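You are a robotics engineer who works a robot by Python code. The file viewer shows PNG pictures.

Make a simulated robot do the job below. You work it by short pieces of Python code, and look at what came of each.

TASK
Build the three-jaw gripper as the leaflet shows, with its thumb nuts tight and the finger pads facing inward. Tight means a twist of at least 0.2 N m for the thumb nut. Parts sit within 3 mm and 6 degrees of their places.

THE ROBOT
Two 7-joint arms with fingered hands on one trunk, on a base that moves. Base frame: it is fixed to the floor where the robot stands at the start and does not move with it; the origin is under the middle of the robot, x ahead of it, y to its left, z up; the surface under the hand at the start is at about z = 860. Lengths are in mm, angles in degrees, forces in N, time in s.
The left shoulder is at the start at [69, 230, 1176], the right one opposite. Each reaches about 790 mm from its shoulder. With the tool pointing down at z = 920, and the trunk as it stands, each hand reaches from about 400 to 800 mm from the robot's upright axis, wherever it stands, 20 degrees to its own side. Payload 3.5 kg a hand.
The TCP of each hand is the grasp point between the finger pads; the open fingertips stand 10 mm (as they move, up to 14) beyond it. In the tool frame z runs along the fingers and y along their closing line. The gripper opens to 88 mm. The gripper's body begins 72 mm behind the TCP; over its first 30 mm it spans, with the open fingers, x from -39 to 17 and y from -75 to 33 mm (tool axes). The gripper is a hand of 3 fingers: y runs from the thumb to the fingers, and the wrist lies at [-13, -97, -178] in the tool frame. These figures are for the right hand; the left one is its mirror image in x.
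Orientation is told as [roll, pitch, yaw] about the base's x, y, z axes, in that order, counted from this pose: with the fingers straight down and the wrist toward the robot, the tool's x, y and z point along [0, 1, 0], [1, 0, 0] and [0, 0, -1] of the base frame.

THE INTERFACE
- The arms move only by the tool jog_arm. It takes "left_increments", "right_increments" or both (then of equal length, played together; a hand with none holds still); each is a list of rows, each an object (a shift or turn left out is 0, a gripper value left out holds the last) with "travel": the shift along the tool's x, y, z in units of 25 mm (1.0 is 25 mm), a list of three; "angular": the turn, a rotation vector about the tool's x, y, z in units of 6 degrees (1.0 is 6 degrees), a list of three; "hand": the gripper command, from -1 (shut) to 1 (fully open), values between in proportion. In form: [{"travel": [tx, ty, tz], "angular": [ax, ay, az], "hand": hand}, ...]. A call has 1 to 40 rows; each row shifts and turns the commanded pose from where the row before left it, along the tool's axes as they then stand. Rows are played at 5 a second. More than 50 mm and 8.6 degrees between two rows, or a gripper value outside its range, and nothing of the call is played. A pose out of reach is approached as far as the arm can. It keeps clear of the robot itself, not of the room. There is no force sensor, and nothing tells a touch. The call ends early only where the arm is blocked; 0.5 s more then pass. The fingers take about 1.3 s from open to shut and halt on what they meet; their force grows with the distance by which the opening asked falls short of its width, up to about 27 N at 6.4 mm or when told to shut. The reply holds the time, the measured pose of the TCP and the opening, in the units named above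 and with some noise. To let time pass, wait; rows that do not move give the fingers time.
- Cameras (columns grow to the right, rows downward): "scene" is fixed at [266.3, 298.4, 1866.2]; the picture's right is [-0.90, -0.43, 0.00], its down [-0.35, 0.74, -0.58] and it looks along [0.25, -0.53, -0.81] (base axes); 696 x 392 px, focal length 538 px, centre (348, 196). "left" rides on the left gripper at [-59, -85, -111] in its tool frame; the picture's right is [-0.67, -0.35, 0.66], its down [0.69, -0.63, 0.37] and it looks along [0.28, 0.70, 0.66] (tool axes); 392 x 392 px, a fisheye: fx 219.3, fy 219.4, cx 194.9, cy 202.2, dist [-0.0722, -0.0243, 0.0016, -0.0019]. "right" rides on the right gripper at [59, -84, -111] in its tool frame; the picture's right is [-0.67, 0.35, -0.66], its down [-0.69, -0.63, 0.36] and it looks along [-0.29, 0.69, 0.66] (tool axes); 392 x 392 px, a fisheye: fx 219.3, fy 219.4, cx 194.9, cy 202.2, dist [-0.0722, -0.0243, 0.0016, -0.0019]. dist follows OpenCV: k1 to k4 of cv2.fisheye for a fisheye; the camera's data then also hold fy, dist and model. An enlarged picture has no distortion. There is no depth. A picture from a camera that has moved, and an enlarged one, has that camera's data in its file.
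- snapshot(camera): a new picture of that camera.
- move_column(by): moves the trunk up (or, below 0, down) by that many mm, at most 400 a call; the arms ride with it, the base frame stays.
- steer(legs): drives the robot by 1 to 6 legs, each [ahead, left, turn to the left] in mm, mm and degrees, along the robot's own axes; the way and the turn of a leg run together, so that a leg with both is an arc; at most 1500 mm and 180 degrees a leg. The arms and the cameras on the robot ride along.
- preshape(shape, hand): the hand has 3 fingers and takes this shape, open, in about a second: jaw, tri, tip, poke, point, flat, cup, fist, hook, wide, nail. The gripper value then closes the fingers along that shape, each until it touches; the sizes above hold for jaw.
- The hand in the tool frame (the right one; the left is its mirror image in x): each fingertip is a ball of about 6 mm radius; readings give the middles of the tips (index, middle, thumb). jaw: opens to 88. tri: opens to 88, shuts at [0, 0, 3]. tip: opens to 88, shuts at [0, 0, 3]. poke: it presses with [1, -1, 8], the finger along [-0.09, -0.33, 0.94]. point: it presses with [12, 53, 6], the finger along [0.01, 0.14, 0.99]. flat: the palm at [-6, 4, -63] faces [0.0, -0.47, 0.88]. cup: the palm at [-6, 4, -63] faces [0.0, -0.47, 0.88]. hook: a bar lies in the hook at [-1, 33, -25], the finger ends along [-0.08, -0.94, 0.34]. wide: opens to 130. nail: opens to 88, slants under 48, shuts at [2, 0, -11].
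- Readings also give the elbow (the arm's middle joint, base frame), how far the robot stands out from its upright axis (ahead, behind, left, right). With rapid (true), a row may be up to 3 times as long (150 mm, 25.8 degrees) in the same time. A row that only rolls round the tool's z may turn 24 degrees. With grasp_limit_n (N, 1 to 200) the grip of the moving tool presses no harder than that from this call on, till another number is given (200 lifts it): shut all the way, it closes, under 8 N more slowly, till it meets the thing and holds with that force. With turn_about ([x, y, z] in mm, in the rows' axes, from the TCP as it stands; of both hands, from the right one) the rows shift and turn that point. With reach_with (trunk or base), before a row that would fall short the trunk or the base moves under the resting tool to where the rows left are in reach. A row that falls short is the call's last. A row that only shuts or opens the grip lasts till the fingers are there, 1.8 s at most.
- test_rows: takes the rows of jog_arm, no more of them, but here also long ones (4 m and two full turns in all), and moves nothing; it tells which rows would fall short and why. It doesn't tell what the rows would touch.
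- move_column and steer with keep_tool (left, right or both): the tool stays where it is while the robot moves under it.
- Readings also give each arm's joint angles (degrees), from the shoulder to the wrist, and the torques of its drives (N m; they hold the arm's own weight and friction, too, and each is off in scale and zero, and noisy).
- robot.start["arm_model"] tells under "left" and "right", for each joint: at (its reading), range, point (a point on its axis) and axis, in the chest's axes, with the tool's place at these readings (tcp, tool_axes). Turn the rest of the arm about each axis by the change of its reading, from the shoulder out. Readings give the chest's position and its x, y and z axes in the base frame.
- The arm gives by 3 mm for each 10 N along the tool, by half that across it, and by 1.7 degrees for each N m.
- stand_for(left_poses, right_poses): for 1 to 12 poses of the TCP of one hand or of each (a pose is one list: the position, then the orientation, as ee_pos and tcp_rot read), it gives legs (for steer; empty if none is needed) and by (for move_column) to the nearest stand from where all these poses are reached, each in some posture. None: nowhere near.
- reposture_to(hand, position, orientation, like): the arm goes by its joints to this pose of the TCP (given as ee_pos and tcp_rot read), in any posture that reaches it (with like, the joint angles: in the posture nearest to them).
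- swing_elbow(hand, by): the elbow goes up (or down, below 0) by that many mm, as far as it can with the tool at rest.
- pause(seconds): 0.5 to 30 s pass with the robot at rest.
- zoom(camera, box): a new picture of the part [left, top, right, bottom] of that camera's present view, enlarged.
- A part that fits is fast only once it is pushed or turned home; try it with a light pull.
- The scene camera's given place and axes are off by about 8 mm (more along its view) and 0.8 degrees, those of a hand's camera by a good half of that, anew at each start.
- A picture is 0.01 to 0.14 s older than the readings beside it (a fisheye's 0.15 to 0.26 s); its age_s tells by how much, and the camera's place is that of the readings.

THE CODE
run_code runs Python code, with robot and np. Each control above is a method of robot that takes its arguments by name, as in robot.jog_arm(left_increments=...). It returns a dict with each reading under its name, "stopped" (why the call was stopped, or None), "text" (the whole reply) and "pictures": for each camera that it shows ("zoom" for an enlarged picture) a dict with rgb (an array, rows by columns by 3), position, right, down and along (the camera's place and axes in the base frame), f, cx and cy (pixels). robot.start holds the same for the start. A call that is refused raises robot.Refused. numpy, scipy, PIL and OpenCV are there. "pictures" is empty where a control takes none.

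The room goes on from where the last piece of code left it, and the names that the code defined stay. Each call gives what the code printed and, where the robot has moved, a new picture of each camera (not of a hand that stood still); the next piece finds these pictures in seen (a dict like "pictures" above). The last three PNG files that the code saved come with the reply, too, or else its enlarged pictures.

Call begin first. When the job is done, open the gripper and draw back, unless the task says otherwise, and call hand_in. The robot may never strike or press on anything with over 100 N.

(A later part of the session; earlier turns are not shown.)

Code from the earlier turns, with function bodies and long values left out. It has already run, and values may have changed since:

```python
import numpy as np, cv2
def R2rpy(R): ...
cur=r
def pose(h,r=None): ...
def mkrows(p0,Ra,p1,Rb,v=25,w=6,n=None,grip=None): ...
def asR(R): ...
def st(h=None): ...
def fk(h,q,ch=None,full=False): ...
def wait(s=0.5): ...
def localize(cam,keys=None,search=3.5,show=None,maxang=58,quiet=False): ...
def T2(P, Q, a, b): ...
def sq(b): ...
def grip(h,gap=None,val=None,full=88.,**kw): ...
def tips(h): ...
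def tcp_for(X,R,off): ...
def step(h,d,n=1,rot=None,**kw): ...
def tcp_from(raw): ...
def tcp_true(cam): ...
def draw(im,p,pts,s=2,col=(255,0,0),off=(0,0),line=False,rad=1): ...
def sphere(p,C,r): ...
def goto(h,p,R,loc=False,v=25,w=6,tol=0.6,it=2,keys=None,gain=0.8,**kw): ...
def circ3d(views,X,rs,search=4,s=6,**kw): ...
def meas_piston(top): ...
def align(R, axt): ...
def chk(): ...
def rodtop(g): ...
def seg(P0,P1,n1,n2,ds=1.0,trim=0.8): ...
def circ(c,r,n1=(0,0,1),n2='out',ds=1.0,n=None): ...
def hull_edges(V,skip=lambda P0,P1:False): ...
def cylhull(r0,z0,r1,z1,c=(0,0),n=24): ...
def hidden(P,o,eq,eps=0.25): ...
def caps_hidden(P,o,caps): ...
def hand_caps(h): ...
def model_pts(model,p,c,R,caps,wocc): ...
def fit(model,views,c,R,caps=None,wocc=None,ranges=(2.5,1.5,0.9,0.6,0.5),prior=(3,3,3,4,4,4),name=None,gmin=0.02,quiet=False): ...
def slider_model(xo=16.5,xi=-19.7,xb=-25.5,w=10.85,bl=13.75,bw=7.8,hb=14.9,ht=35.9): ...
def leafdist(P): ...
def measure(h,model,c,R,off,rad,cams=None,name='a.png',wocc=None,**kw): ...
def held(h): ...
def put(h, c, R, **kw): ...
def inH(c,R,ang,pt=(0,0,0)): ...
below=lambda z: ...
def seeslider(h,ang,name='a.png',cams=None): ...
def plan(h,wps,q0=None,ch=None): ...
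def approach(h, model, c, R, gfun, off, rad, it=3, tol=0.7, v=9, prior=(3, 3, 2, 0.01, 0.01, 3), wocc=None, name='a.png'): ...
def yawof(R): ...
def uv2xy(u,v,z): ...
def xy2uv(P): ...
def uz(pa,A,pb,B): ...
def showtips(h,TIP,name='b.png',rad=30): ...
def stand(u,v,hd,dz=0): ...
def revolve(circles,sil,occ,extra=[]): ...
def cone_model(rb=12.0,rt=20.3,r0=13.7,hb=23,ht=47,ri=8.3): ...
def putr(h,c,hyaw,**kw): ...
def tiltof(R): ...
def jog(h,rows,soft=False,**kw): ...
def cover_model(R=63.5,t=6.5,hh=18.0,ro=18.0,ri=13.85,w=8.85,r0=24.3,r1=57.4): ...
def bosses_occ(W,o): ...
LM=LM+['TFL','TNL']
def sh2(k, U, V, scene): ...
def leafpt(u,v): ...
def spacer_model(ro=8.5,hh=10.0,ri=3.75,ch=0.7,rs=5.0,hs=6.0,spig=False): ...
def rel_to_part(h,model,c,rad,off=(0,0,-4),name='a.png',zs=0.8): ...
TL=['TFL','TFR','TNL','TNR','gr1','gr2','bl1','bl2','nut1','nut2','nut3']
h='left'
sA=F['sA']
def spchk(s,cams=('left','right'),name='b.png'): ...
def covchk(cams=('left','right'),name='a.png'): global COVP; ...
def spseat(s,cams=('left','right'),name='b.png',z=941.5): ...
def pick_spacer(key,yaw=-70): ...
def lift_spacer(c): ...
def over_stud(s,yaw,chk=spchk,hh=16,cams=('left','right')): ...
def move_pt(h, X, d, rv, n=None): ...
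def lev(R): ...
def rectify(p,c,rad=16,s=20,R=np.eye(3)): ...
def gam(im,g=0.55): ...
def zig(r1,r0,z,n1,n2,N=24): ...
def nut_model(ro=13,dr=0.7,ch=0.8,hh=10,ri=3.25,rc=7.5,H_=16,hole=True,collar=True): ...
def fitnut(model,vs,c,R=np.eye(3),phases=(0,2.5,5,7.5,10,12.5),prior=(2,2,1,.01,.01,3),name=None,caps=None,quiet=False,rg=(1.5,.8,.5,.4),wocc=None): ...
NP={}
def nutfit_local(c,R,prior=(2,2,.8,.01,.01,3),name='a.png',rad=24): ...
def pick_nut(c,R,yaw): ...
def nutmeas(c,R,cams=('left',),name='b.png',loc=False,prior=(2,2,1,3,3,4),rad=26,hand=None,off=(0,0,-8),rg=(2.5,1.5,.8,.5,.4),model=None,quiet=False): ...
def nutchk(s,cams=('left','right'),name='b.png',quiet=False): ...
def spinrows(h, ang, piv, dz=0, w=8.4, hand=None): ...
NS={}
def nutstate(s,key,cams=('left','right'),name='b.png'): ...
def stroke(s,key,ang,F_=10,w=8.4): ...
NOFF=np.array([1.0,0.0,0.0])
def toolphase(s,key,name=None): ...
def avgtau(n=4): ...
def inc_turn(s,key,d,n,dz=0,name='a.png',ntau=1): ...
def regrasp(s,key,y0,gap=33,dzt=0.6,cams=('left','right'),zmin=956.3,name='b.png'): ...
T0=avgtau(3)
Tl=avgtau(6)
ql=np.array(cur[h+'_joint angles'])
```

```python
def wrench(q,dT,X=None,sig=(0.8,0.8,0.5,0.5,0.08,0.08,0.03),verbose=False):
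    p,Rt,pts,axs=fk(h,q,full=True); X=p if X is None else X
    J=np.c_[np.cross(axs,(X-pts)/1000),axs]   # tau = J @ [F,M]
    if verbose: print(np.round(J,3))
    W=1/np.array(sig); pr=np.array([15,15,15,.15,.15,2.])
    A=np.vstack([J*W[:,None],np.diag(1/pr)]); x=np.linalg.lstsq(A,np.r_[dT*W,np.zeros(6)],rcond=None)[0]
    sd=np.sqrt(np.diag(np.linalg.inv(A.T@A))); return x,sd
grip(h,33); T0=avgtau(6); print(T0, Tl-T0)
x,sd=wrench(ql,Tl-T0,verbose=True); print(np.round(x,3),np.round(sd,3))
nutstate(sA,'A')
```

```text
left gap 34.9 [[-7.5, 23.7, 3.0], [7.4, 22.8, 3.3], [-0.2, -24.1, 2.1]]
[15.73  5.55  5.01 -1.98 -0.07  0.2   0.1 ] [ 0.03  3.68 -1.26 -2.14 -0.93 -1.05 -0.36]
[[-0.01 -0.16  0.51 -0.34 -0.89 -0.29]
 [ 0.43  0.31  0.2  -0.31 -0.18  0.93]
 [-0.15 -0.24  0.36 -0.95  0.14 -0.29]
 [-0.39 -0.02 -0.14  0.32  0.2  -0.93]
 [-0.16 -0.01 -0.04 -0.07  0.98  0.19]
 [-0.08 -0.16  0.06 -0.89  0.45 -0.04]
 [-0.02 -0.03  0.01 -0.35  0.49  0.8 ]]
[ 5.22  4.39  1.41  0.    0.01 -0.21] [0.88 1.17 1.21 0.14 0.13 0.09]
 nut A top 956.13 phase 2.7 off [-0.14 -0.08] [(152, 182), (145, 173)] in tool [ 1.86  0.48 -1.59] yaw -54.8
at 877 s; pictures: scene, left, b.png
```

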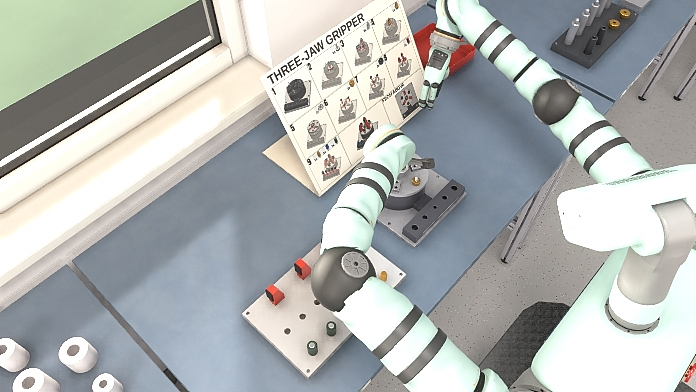

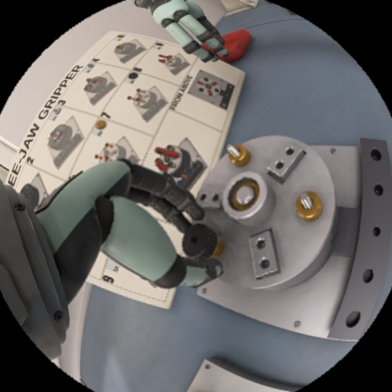

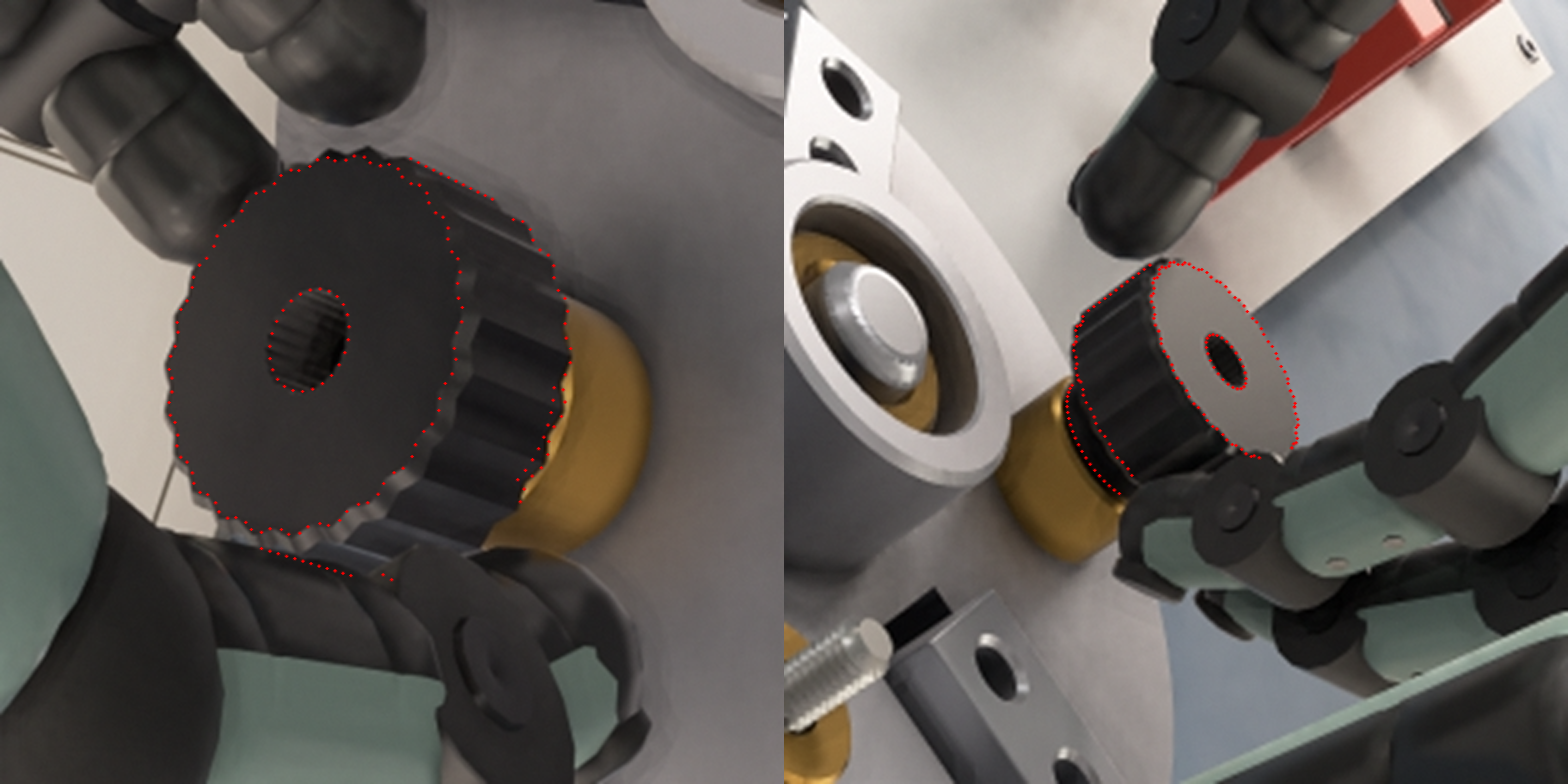

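```python
def tighten(s,key,y0,d=5,n=8,dzt=2.2):
    regrasp(s,key,y0,dzt=dzt,zmin=953)
    ph0=NS[key][1]
    grip(h,val=-1,grasp_limit_n=200); wait(1.0); tips(h)
    inc_turn(s,key,d,n,ntau=2)
    Tl=avgtau(4); ql=np.array(cur[h+'_joint angles']); tips(h)
    grip(h,33); T0=avgtau(4); x,sd=wrench(ql,Tl-T0); print('dT',Tl-T0,'wrench',np.round(x,2),'sd',np.round(sd[5],2))
    nutstate(s,key); print('phase change mod 15:',(NS[key][1]-ph0+7.5)%15-7.5)
tighten(sA,'A',-15,d=5,n=9)
```

```text
left gap 34.2 [[-8.2, 22.3, 2.8], [7.4, 22.8, 3.3], [-0.6, -23.1, 1.8]]
 nut A top 956.03 phase 2.7 off [-0.17  0.13] [(148, 182), (195, 218)] in tool [ 0.27 -0.55 -1.98] yaw -14.7
left gap 20.5 [[-8.3, 15.2, 3.2], [7.5, 14.6, 3.6], [-0.5, -16.8, 2.3]]
left gap 17.0 [[-6.7, 14.3, 2.8], [7.5, 14.6, 3.6], [-0.4, -16.1, 2.0]]
   start phase 2.7 yaw -14.7 [-0.18 -1.03 -2.33] [14.94, 6.71, 3.73, -2.82, -0.08, -0.05, 0.08]
   yaw -19.7 phase 2.2 | nut moved(mod15) -0.5 slip(mod15) 4.6 tool [-0.06 -0.43 -2.  ] [(108, 122)] tau [-0.58 -0.24  0.03] gap 16.4
   yaw -24.6 phase 1.6 | nut moved(mod15) -0.6 slip(mod15) 4.2 tool [-0.63 -0.73 -2.58] [(119, 133)] tau [-0.51  0.23  0.06] gap 15.6
   yaw -29.2 phase 1.1 | nut moved(mod15) -0.5 slip(mod15) 4.2 tool [-0.76 -0.79 -2.59] [(122, 131)] tau [-0.43  0.58  0.06] gap 15.7
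   yaw -34.7 phase 0.7 | nut moved(mod15) -0.4 slip(mod15) 5.0 tool [-0.22 -1.06 -2.48] [(118, 129)] tau [-0.01  0.32  0.05] gap 16.1
   yaw -39.5 phase 0.3 | nut moved(mod15) -0.3 slip(mod15) 4.5 tool [-0.04 -0.69 -2.22] [(105, 115)] tau [0.11 0.52 0.01] gap 16.1
   yaw -44.2 phase 9.1 | nut moved(mod15) -6.3 slip(mod15) -1.6 tool [ 0.16 -0.93 -1.88] [(114, 123)] tau [-0.69  0.22 -0.05] gap 15.6
   yaw -49.2 phase 4.0 | nut moved(mod15) -5.1 slip(mod15) -0.1 tool [ 0.22 -1.04 -2.37] [(127, 143)] tau [-0.01  0.34 -0.05] gap 15.7
   yaw -54.6 phase 13.8 | nut moved(mod15) -5.2 slip(mod15) 0.2 tool [ 1.74 -1.19 -2.52] [(125, 138)] tau [ 0.01  0.23 -0.08] gap 16.0
   yaw -59.5 phase 6.5 | nut moved(mod15) -7.3 slip(mod15) -2.4 tool [ 0.46 -1.06 -2.25] [(121, 135)] tau [ 0.08  0.39 -0.06] gap 15.4
left gap 16.0 [[-7.0, 13.2, 2.7], [9.7, 12.9, 2.1], [1.7, -16.2, 2.1]]
left gap 34.3 [[-6.8, 22.1, 3.7], [8.1, 23.6, 3.2], [0.8, -24.0, 2.6]]
dT [ 0.18 -0.65  0.57  0.59  0.25  0.18 -0.08] wrench [-1.63  0.03  0.65 -0.01  0.02 -0.17] sd 0.09
 nut A top 956.08 phase 7.4 off [-0.11 -0.02] [(152, 176), (136, 165)] in tool [ 2.26 -0.32 -1.13] yaw -59.9
phase change mod 15: 4.685309669948239
at 905 s; pictures: scene, left, a.png, b.png
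```

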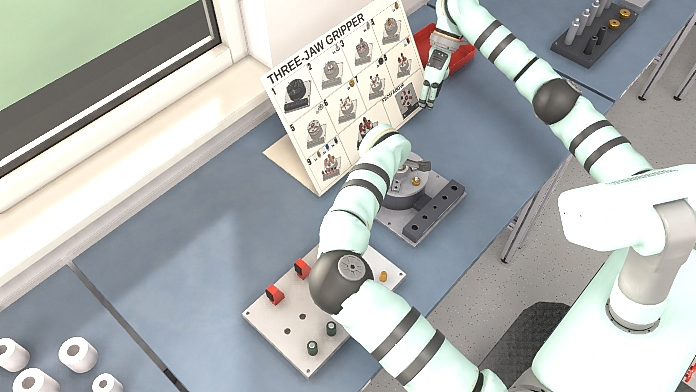

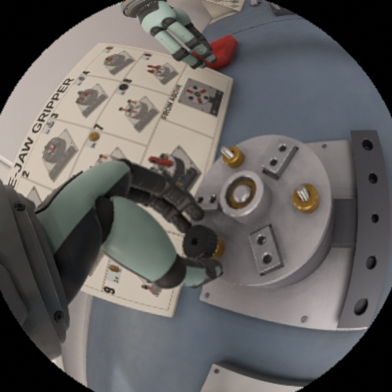

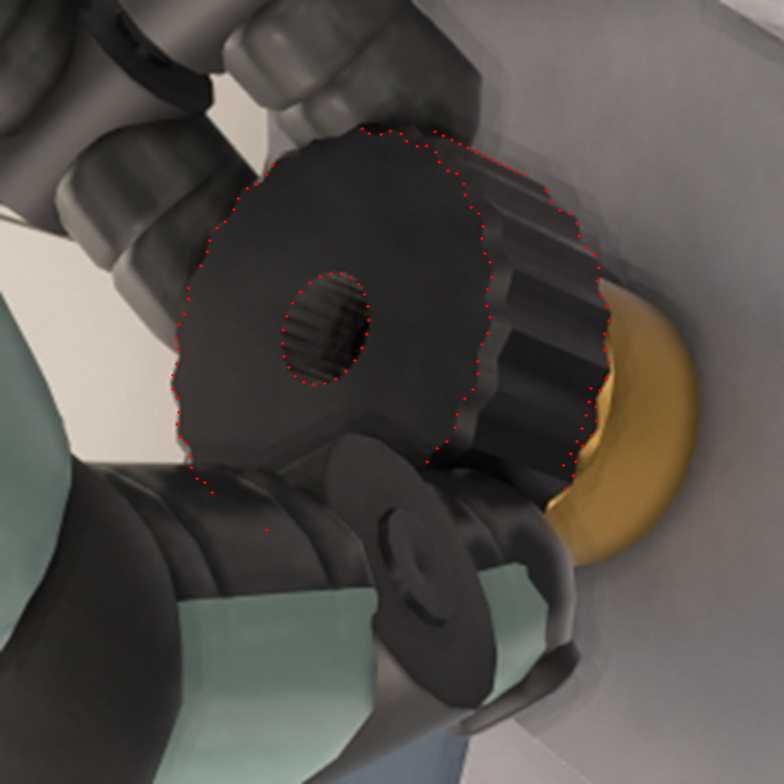

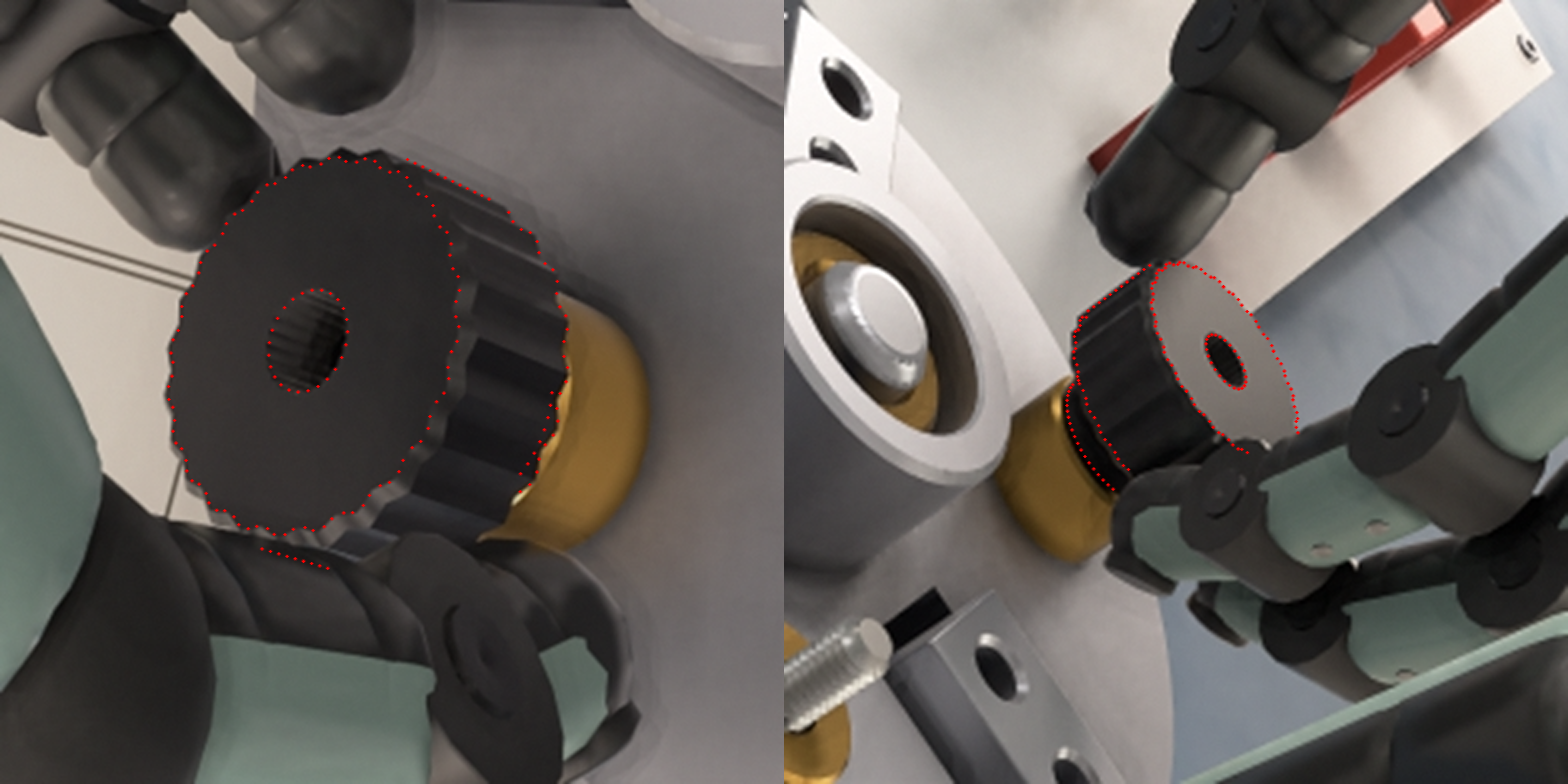

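```python
tighten(sA,'A',-8,d=7,n=11)
```

```text
left gap 34.3 [[-6.8, 22.1, 3.7], [8.1, 23.6, 3.2], [1.0, -21.9, 1.4]]
 nut A top 956.03 phase 7.4 off [-0.16  0.1 ] [(147, 179), (202, 221)] in tool [ 1.23 -0.56 -2.39] yaw -8.0
left gap 19.9 [[-6.7, 14.4, 3.3], [7.4, 14.6, 3.0], [0.1, -15.4, 2.1]]
left gap 16.3 [[-9.3, 13.1, 2.9], [9.4, 15.0, 2.9], [0.1, -14.4, 2.2]]
   start phase 7.5 yaw -7.9 [ 1.41 -0.18 -3.62] [15.87, 7.7, 3.3, -4.47, -0.71, -0.3, 0.1]
   yaw -14.7 phase 7.4 | nut moved(mod15) -0.1 slip(mod15) 6.7 tool [ 2.07 -0.24 -3.86] [(99, 109)] tau [ 0.1  -0.07  0.06] gap 16.5
   yaw -21.7 phase 6.9 | nut moved(mod15) -0.5 slip(mod15) 6.5 tool [ 2.71 -0.01 -3.6 ] [(93, 104)] tau [-0.52 -0.52 -0.  ] gap 16.7
   yaw -28.7 phase 13.5 | nut moved(mod15) 6.6 slip(mod15) -1.4 tool [ 3.3  -0.3  -3.86] [(101, 116)] tau [-0.55 -0.64 -0.23] gap 16.9
   yaw -35.4 phase 11.3 | nut moved(mod15) -2.2 slip(mod15) 4.6 tool [ 2.47 -0.54 -3.58] [(105, 118)] tau [-0.49 -0.59 -0.24] gap 15.7
   yaw -42.7 phase 5.7 | nut moved(mod15) -5.6 slip(mod15) 1.7 tool [ 2.75 -0.48 -3.57] [(103, 113)] tau [-0.72 -0.49 -0.27] gap 15.5
   yaw -49.6 phase 13.6 | nut moved(mod15) -7.2 slip(mod15) -0.3 tool [ 3.29 -0.09 -3.21] [(95, 101)] tau [-0.92 -0.43 -0.3 ] gap 15.6
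   yaw -56.4 phase 9.6 | nut moved(mod15) -4.0 slip(mod15) 2.8 tool [ 1.5  -1.18 -3.56] [(132, 147)] tau [-0.64  0.01 -0.15] gap 14.9
   yaw -63.6 phase 9.7 | nut moved(mod15) 0.1 slip(mod15) 7.3 tool [ 0.53 -0.53 -3.25] [(109, 122)] tau [0.48 0.7  0.02] gap 14.6
   yaw -71.1 phase 10.3 | nut moved(mod15) 0.6 slip(mod15) -6.9 tool [ 3.31 -0.57 -3.14] [(87, 95)] tau [-0.26  0.18  0.03] gap 14.8
   yaw -77.7 phase 10.4 | nut moved(mod15) 0.1 slip(mod15) 6.7 tool [ 2.89 -1.06 -2.87] [(94, 104)] tau [-0.47 -0.11 -0.07] gap 15.6
   yaw -84.9 phase 9.9 | nut moved(mod15) -0.6 slip(mod15) 6.6 tool [ 4.41 -1.32 -2.83] [(76, 84)] tau [-0.88  0.02 -0.21] gap 16.1
left gap 14.2 [[-6.9, 10.4, 1.8], [6.1, 14.7, 2.9], [-0.2, -12.4, 0.8]]
left gap 35.5 [[-7.0, 23.2, 3.1], [7.0, 23.1, 3.2], [0.0, -23.7, 2.7]]
dT [ 0.59  4.65 -0.11 -3.35 -1.62 -0.21 -0.36] wrench [ 9.36  0.48  1.44 -0.   -0.02 -0.11] sd 0.09
 nut A top 956.34 phase 10.3 off [-0.31 -0.19] [(150, 185), (47, 60)] in tool [ 3.08 -0.2  -2.7 ] yaw -85.0
phase change mod 15: 2.90733800870019
at 938 s; pictures: scene, left, a.png, b.png
```

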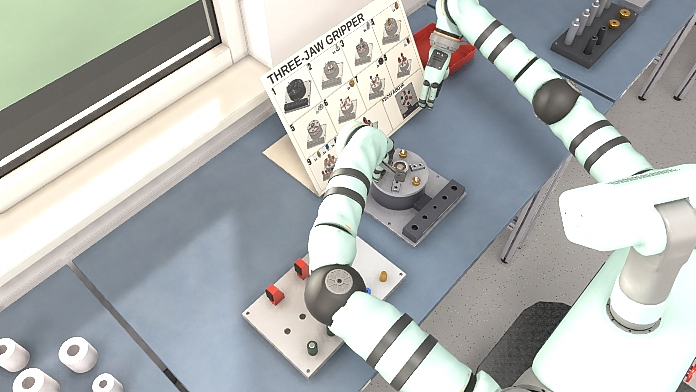

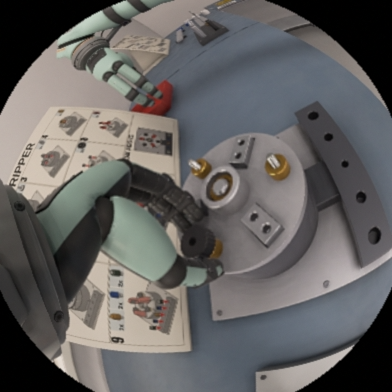

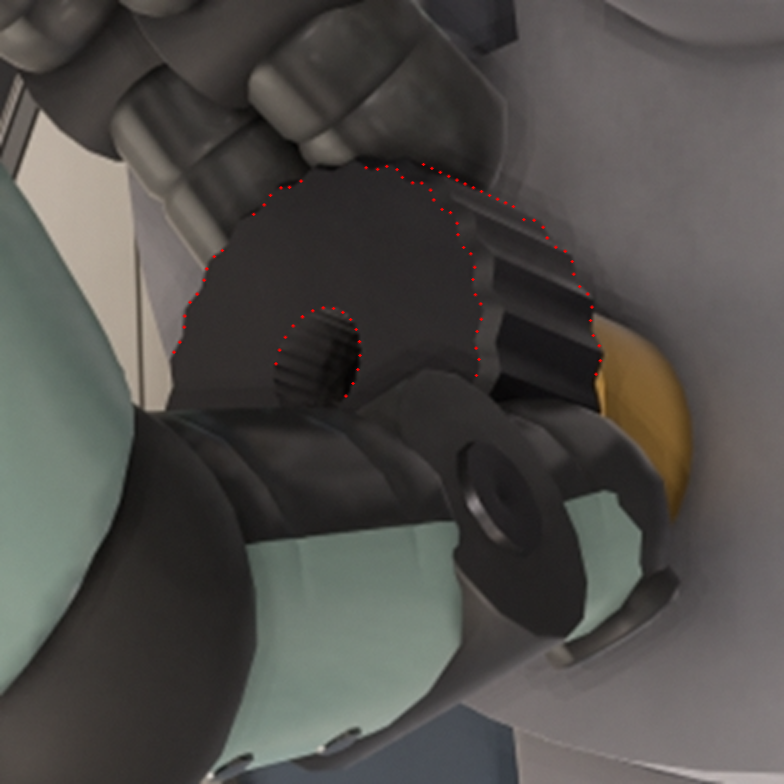

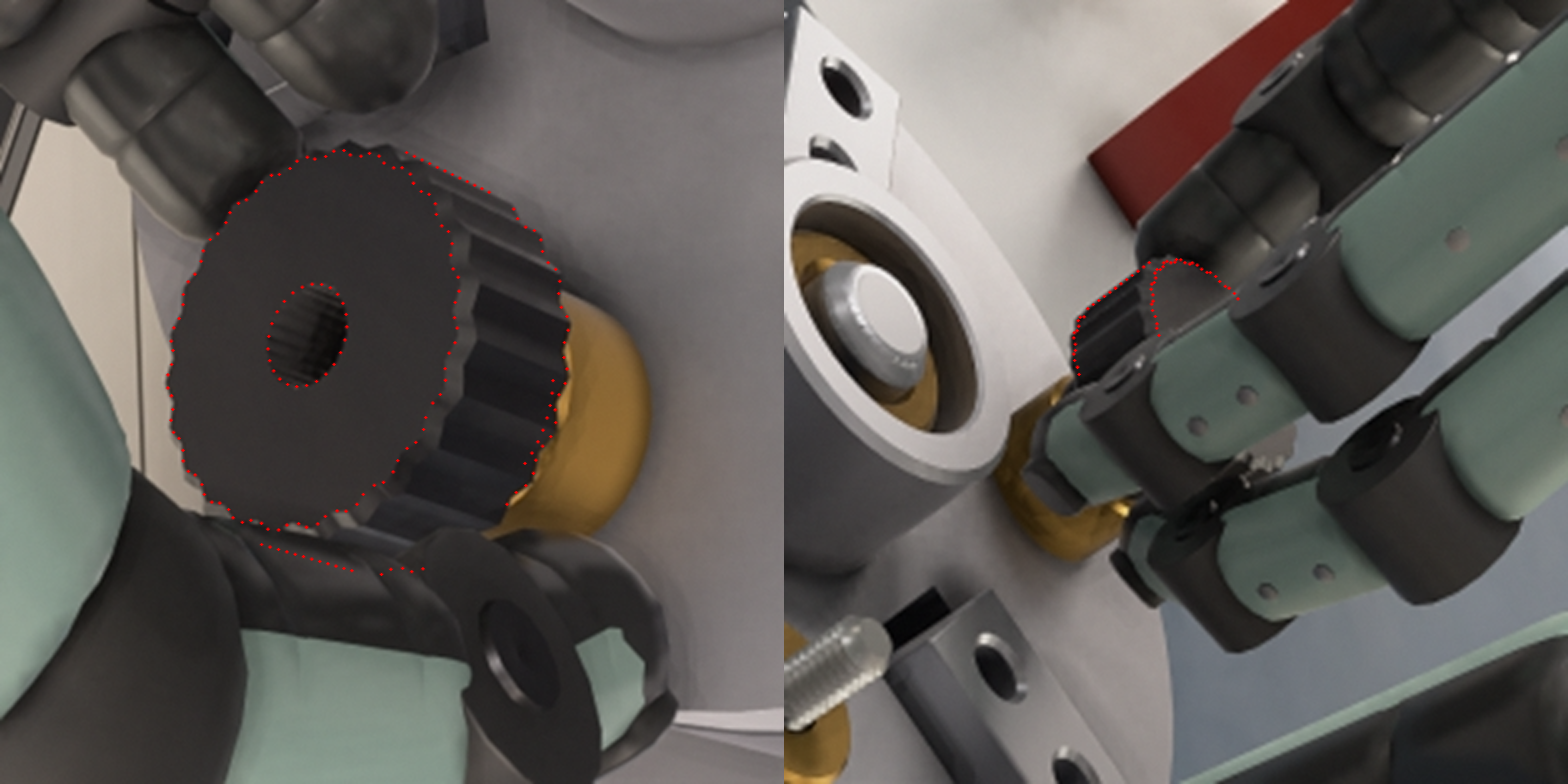

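```python
def drypass(s,key,y0,d,n):
    regrasp(s,key,y0,dzt=-1,zmin=953,cams=(h,))
    p,Rt=tcp_true(h); piv=Rt.T@(np.array([s[0],s[1],p[2]])-p); out=[]
    for i in range(n):
        jog(h,spinrows(h,-d,piv,w=5)); T=avgtau(2); out.append(np.r_[R2rpy(pose(h)[1])[2],T])
    return np.array(out)
def tighten2(s,key,y0,d,n,base,dzt=2.2):
    regrasp(s,key,y0,dzt=dzt,zmin=952.5); ph00=NS[key][1]
    grip(h,val=-1,grasp_limit_n=200); wait(1.0)
    ph0,ya,it,_=toolphase(s,key); piv=it*[1,1,0]; tot=0
    for i in range(n):
        jog(h,spinrows(h,-d,piv,w=5)); T=avgtau(2)
        ph,y,it,inf=toolphase(s,key,name='a.png'); dn=(ph-ph0+11)%15-11; tot+=dn; ph0=ph
        T0=np.array([np.interp(-y,-base[:,0],base[:,1+j]) for j in range(7)])
        x,sd=wrench(np.array(cur[h+'_joint angles']),T-T0,X=fk(h,np.array(cur[h+'_joint angles']))[0]+pose(h)[1]@(it+[0,0,5]))
        print('  yaw %.0f nut %.1f total %.1f'%(y,dn,tot),'tool',it,'dT',(T-T0)[4:],'F',x[:3].round(1),'Mz %.2f'%x[5],cur[h+'_fingertips'])
    grip(h,33); wait(); nutstate(s,key); print('phase change mod 15:',(NS[key][1]-ph00+11)%15-11)
NS['A']=(956.05,NS['A'][1])
baseA=drypass(sA,'A',-8,10,7); print(baseA)
tighten2(sA,'A',-10,6,10,baseA)
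```

```text
left gap 35.0 [[-6.7, 22.1, 2.2], [7.0, 23.1, 3.2], [0.0, -23.7, 2.7]]
 nut A top 956.40 phase 10.3 off [-0.23 -0.06] [(159, 180)] in tool [ 0.27 -0.37  1.08] yaw -7.8
[[-18.1   15.3    6.62   3.87  -3.12  -0.21  -0.04   0.11]
 [-28.2   15.27   6.15   4.25  -2.95  -0.19   0.01   0.11]
 [-38.    15.54   5.94   4.53  -2.54  -0.14   0.08   0.11]
 [-48.1   15.52   5.65   4.78  -2.62  -0.09   0.15   0.09]
 [-58.    15.92   5.58   4.92  -2.09  -0.06   0.21   0.1 ]
 [-67.9   16.21   5.5    5.11  -1.6    0.02   0.28   0.11]
 [-78.2   16.46   5.44   5.12  -1.12   0.09   0.31   0.12]]
left gap 35.0 [[-6.7, 22.1, 2.2], [7.0, 23.1, 3.2], [0.0, -23.7, 2.7]]
 nut A top 955.96 phase 10.2 off [-0.16  0.17] [(156, 185), (193, 218)] in tool [ 0.79 -0.54 -2.38] yaw -9.9
left gap 19.6 [[-7.9, 13.3, 2.9], [8.5, 15.2, 2.8], [-1.1, -15.9, 1.9]]
  yaw -16 nut -0.2 total -0.2 tool [ 0.57 -0.67 -2.98] dT [-0.03 -0.36 -0.1 ] F [0.5 2.  0.2] Mz -0.03 [[-8.6, 13.2, 2.6], [7.0, 13.7, 3.6], [-3.1, -14.6, 2.7]]
  yaw -21 nut -0.1 total -0.4 tool [ 0.46 -0.98 -3.16] dT [-0.08 -0.15 -0.15] F [0.1 0.9 0.6] Mz -0.14 [[-8.6, 13.2, 2.6], [7.0, 13.7, 3.6], [-3.1, -16.7, 2.2]]
  yaw -27 nut -0.3 total -0.7 tool [-0.37 -1.01 -3.29] dT [ 0.16  0.41 -0.15] F [-2.2 -1.   0.8] Mz -0.25 [[-8.6, 13.2, 2.6], [7.0, 13.7, 3.6], [-0.5, -16.9, 2.1]]
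  yaw -33 nut -0.3 total -1.0 tool [-0.72 -1.05 -2.97] dT [-0.11  0.74 -0.11] F [-0.5 -3.9  0.7] Mz -0.31 [[-7.5, 13.7, 3.7], [7.2, 14.0, 3.2], [-1.5, -16.0, 2.0]]
  yaw -39 nut -0.4 total -1.4 tool [-1.22 -1.26 -3.18] dT [ 0.04  0.82 -0.15] F [-1.6 -3.9  0.4] Mz -0.35 [[-7.5, 13.7, 3.7], [7.8, 12.8, 3.5], [-1.7, -16.3, 2.0]]
  yaw -45 nut -6.4 total -7.8 tool [-0.06 -1.07 -3.18] dT [-0.25  0.51 -0.23] F [ 0.2 -2.7  1.4] Mz -0.39 [[-7.5, 13.7, 3.7], [9.2, 13.7, 2.7], [0.3, -16.3, 2.5]]
  yaw -52 nut -1.3 total -9.1 tool [-0.31 -6.47 -2.06] dT [ 1.93 -0.76 -0.16] F [-12.5  10.8  -2.2] Mz -0.14 [[-6.6, 9.4, 3.7], [6.8, 10.1, 5.9], [8.3, 10.8, -5.7]]
  yaw -58 nut -0.2 total -9.3 tool [-0.79 -6.29 -1.62] dT [ 1.67 -1.15 -0.18] F [-10.9  11.3  -2.7] Mz -0.16 [[-9.8, 6.6, 4.1], [7.5, 10.1, 6.0], [8.3, 10.8, -5.7]]
  yaw -64 nut 0.2 total -9.1 tool [ 0.89 -6.44 -0.89] dT [ 1.2  -1.97 -0.25] F [-8.4 14.8 -2.1] Mz -0.19 [[-8.4, 6.4, 4.4], [6.8, 10.2, 6.8], [6.2, 12.7, -5.9]]
  yaw -70 nut -0.2 total -9.4 tool [-0.09 -6.84 -1.42] dT [ 0.99 -2.29 -0.25] F [-7.8 15.4 -2.6] Mz -0.20 [[-9.4, 7.0, 4.8], [5.9, 10.0, 6.7], [6.2, 12.7, -5.9]]
left gap 35.8 [[-7.0, 23.8, 2.4], [7.6, 23.6, 3.3], [1.0, -10.0, -0.5]]
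 nut A top 956.10 phase 1.1 off [-0.22 -0.03] [(116, 136), (150, 170)] in tool [-0.86 -8.32  8.31] yaw -70.1
phase change mod 15: -9.071462405251207
at 984 s; pictures: scene, left, a.png, b.png
```

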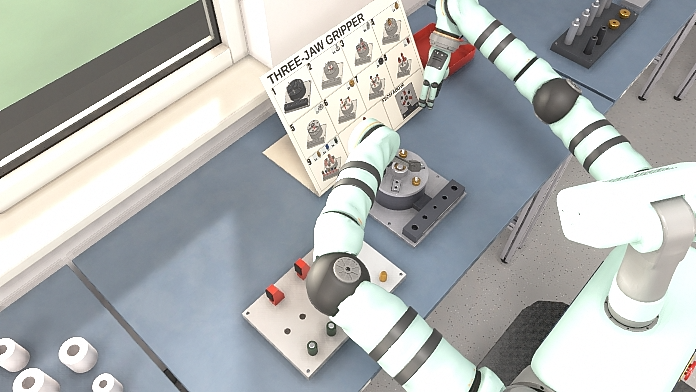

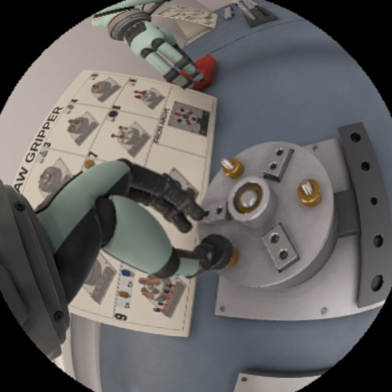

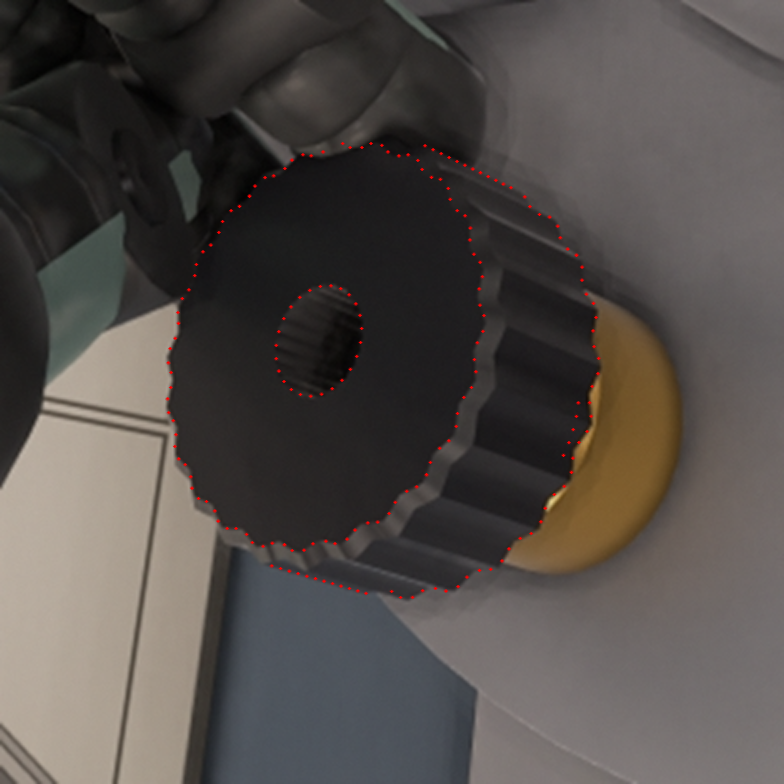

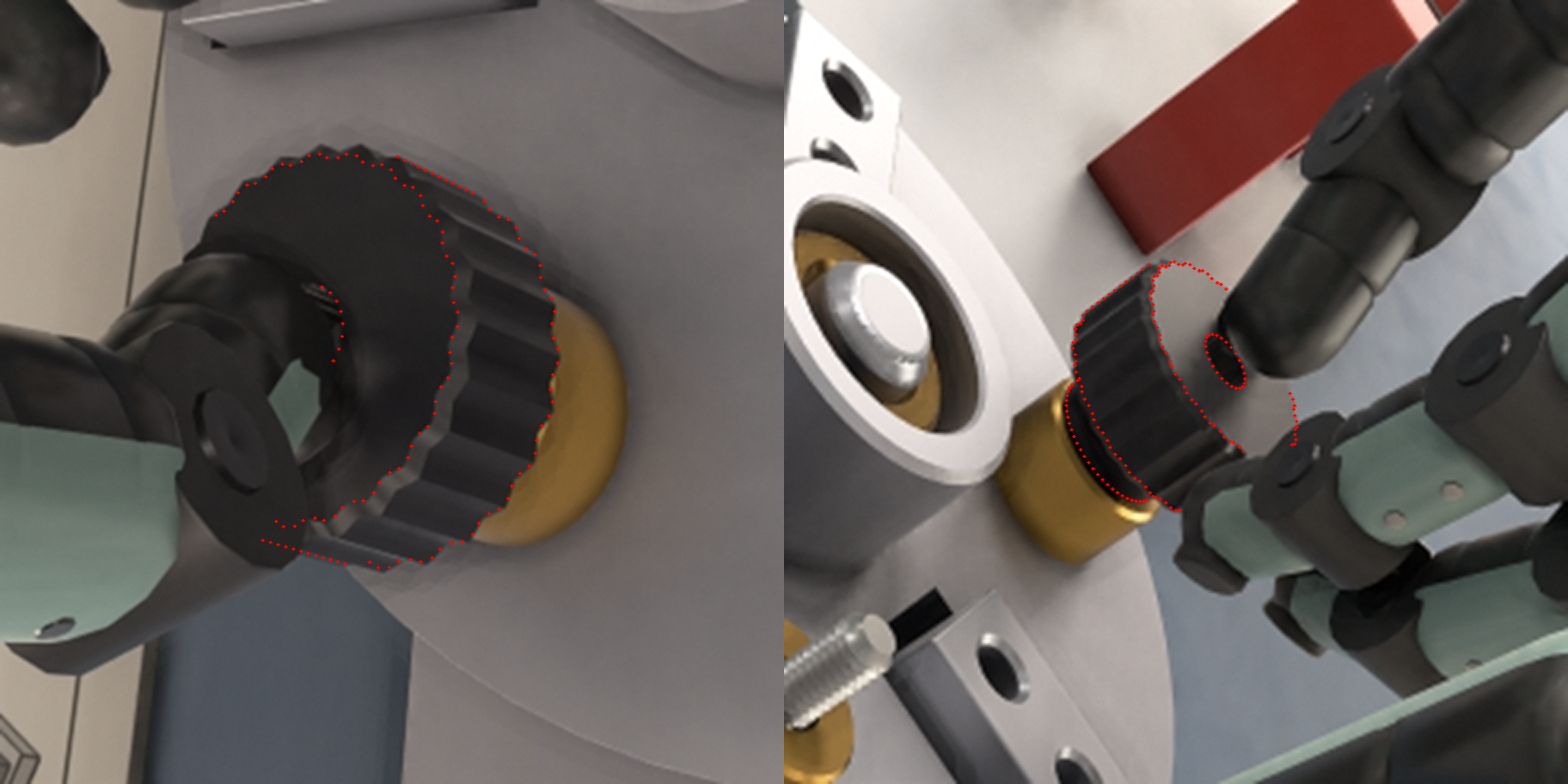

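```python
st(h); print(cur[h+'_joint torques'])
step(h,(0,0,30),n=4); wait(); tips(h); st(h)
goto(h,(sA[0],sA[1],985),-30,it=1); wait()
nutstate(sA,'A')
covchk(name='a.png')
```

```text
left [529.3, -388.9, 964.0] [0.1, -1.1, -70.1] gap 37.0 q [113.5, 34.9, -86.4, 76.9, 110.7, -54.4, 30.0] elb [428.7, -5.7, 1166.4] chest [19.4, -154.9, 1080.5]
[2.43, 2.02, -4.89, 6.24, 2.26, -3.63, 0.0]
left gap 34.4 [[-7.0, 23.8, 2.4], [7.6, 23.6, 3.3], [0.3, -24.1, 3.8]]
left [524.3, -383.9, 981.7] [-0.1, 0.0, -70.0] gap 34.4 q [115.2, 35.1, -85.4, 76.3, 113.9, -58.0, 30.2] elb [428.1, -8.5, 1174.9] chest [19.0, -152.2, 1080.6]
left at [ 525.74 -382.17  984.87] [ -0.44  -0.01 -30.02] err [ 0.81  1.15 -0.13] q [129.2, 29.7, -103.0, 80.7, 104.1, -64.0, 89.0]
 nut A top 956.16 phase 1.3 off [-0.19  0.02] [(150, 155), (199, 221)] in tool [-1.63 -0.26 28.13] yaw -30.0
fit [ 491.26 -415.26  930.47] rpy [ -0.51   0.08 -17.29] inl [(245, 550), (216, 462)] sd [0.05 0.04 0.08 0.15 0.13 0.07]
cover off [-0.35 -0.1 ] yaw -17.287100506742057
at 988 s; pictures: scene, left, b.png, a.png
```

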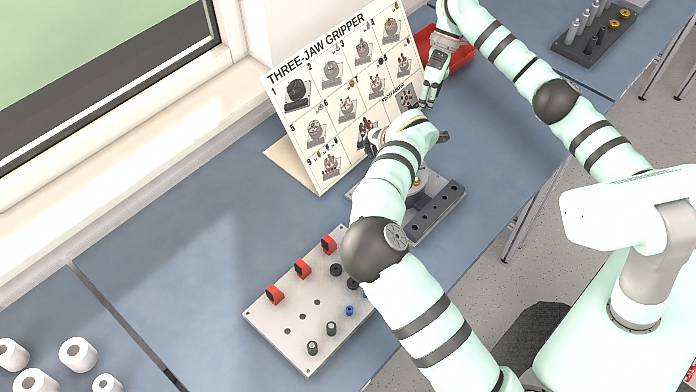

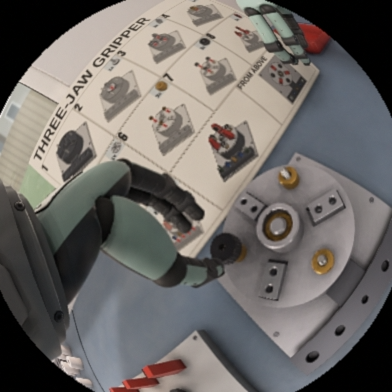

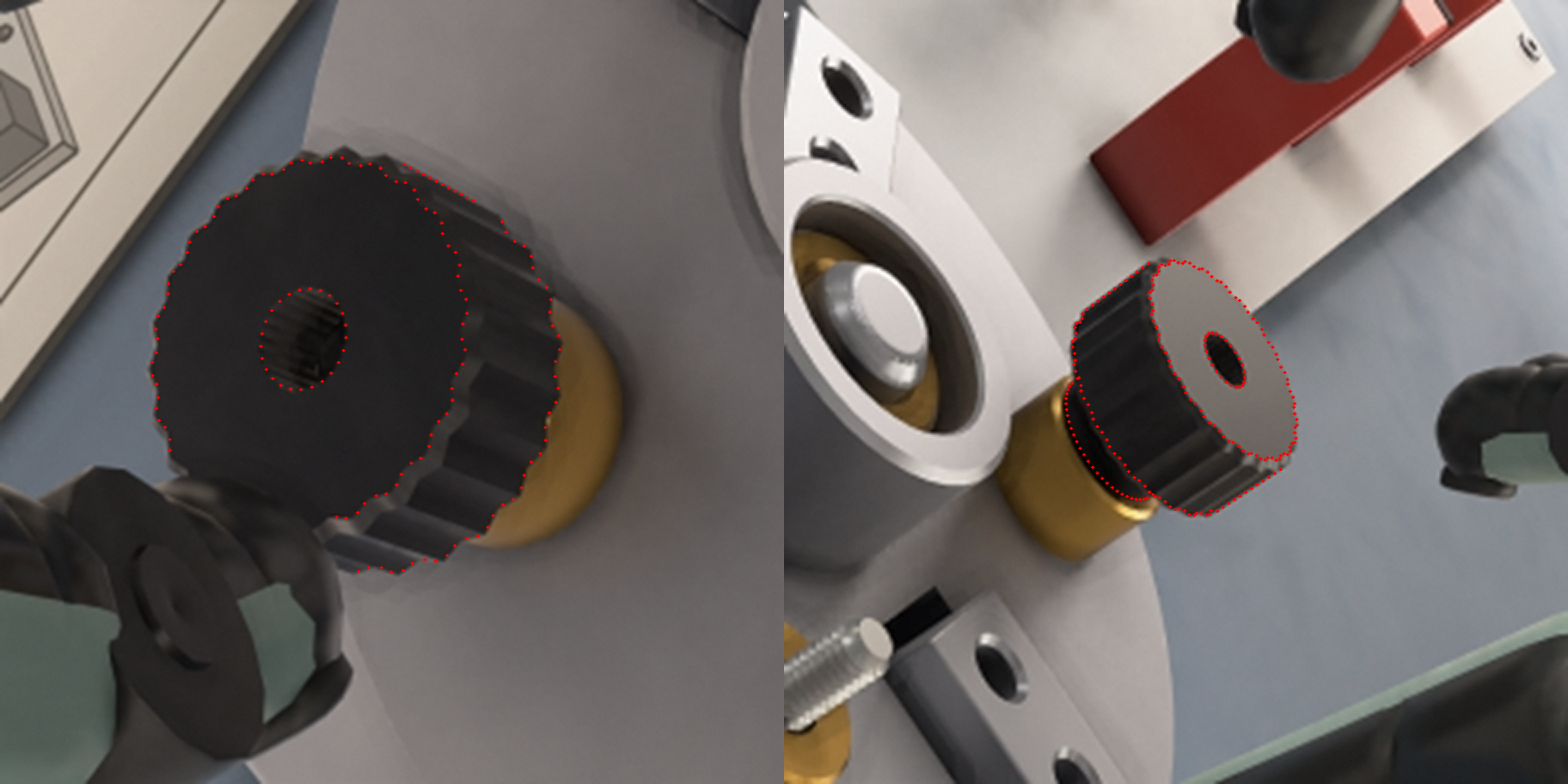

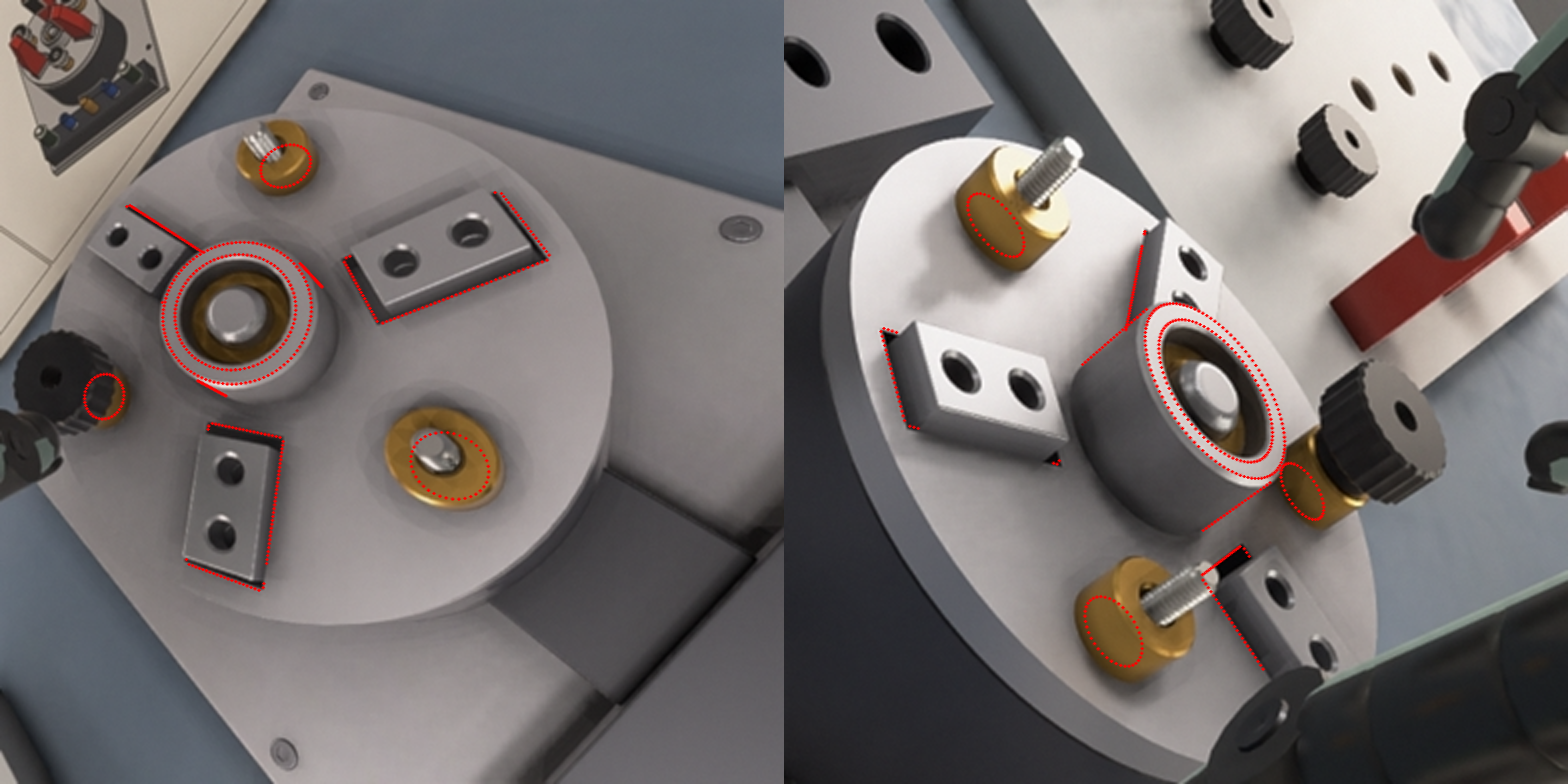

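```python
if isinstance(LM,list): LM.remove('sA')
else: LM=[k for k in LM if k!='sA']
TL=[k for k in TL if not k.startswith('nut')]
def fetch_nut(key,yaw):
    c,R=NP[key]
    grip(h,38,grasp_limit_n=10)
    goto(h,(c[0],c[1],990),yaw,it=1)
    goto(h,(c[0],c[1],918),yaw,it=1); wait()
    localize(h,keys=TL+['NL','m1','m2'])
    c,R=nutfit_local(c,R)
    return pick_nut(c,R,yaw)
c,R=fetch_nut('nut2',-60); st(h)
```

```text
left gap 36.7 [[-7.0, 25.7, 2.8], [6.9, 24.1, 2.8], [0.1, -25.3, 2.9]]
left at [ 472.99 -148.11  989.33] [  0.25  -0.38 -59.93] err [ 0.13 -0.34 -0.67] q [123.0, 81.5, -99.3, 126.5, 103.4, -50.7, 45.6]
left at [ 472.74 -145.78  919.66] [ -0.18   0.45 -59.83] err [-0.11  1.99  1.66] q [115.6, 78.4, -103.6, 127.9, 86.5, -43.5, 52.3]
loc left ['TNR', 'gr2', 'bl1', 'bl2', 'NL', 'm1', 'm2'] rot [-0.12  0.02 -0.01] shift [-2.56 -0.46  0.15] res 0.12
fit [ 472.41 -147.52  894.73] rpy [0.   0.   4.82] inl [(145, 153)] sd [0.3  0.17 0.44 0.01 0.01 0.57]
  err [ -0.31   0.29 -15.  ]
fit [ 472.88 -148.45  894.68] rpy [0.   0.   4.66] inl [(160, 172)] sd [0.31 0.15 0.39 0.01 0.01 0.55]
  err [1.43 0.88 1.21]
fit [ 473.95 -148.17  894.65] rpy [0.   0.   4.65] inl [(160, 173)] sd [0.3  0.16 0.39 0.01 0.01 0.55]
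  err [ -0.73  -0.43 -10.33]
fit [ 473.06 -147.45  894.88] rpy [0.   0.   4.61] inl [(175, 192)] sd [0.3  0.15 0.36 0.01 0.01 0.54]
  err [ 0.47 -0.25 -0.  ]
in tool [ 0.58  1.25 -1.51]
left [472.1, -145.6, 893.0] [-0.2, 0.3, -59.7] gap 37.3 q [111.3, 77.0, -103.7, 127.9, 79.4, -42.1, 55.8] elb [385.7, 205.9, 1186.7] chest [19.0, -150.4, 1082.5]
at 997 s; pictures: scene, left, a.png
```

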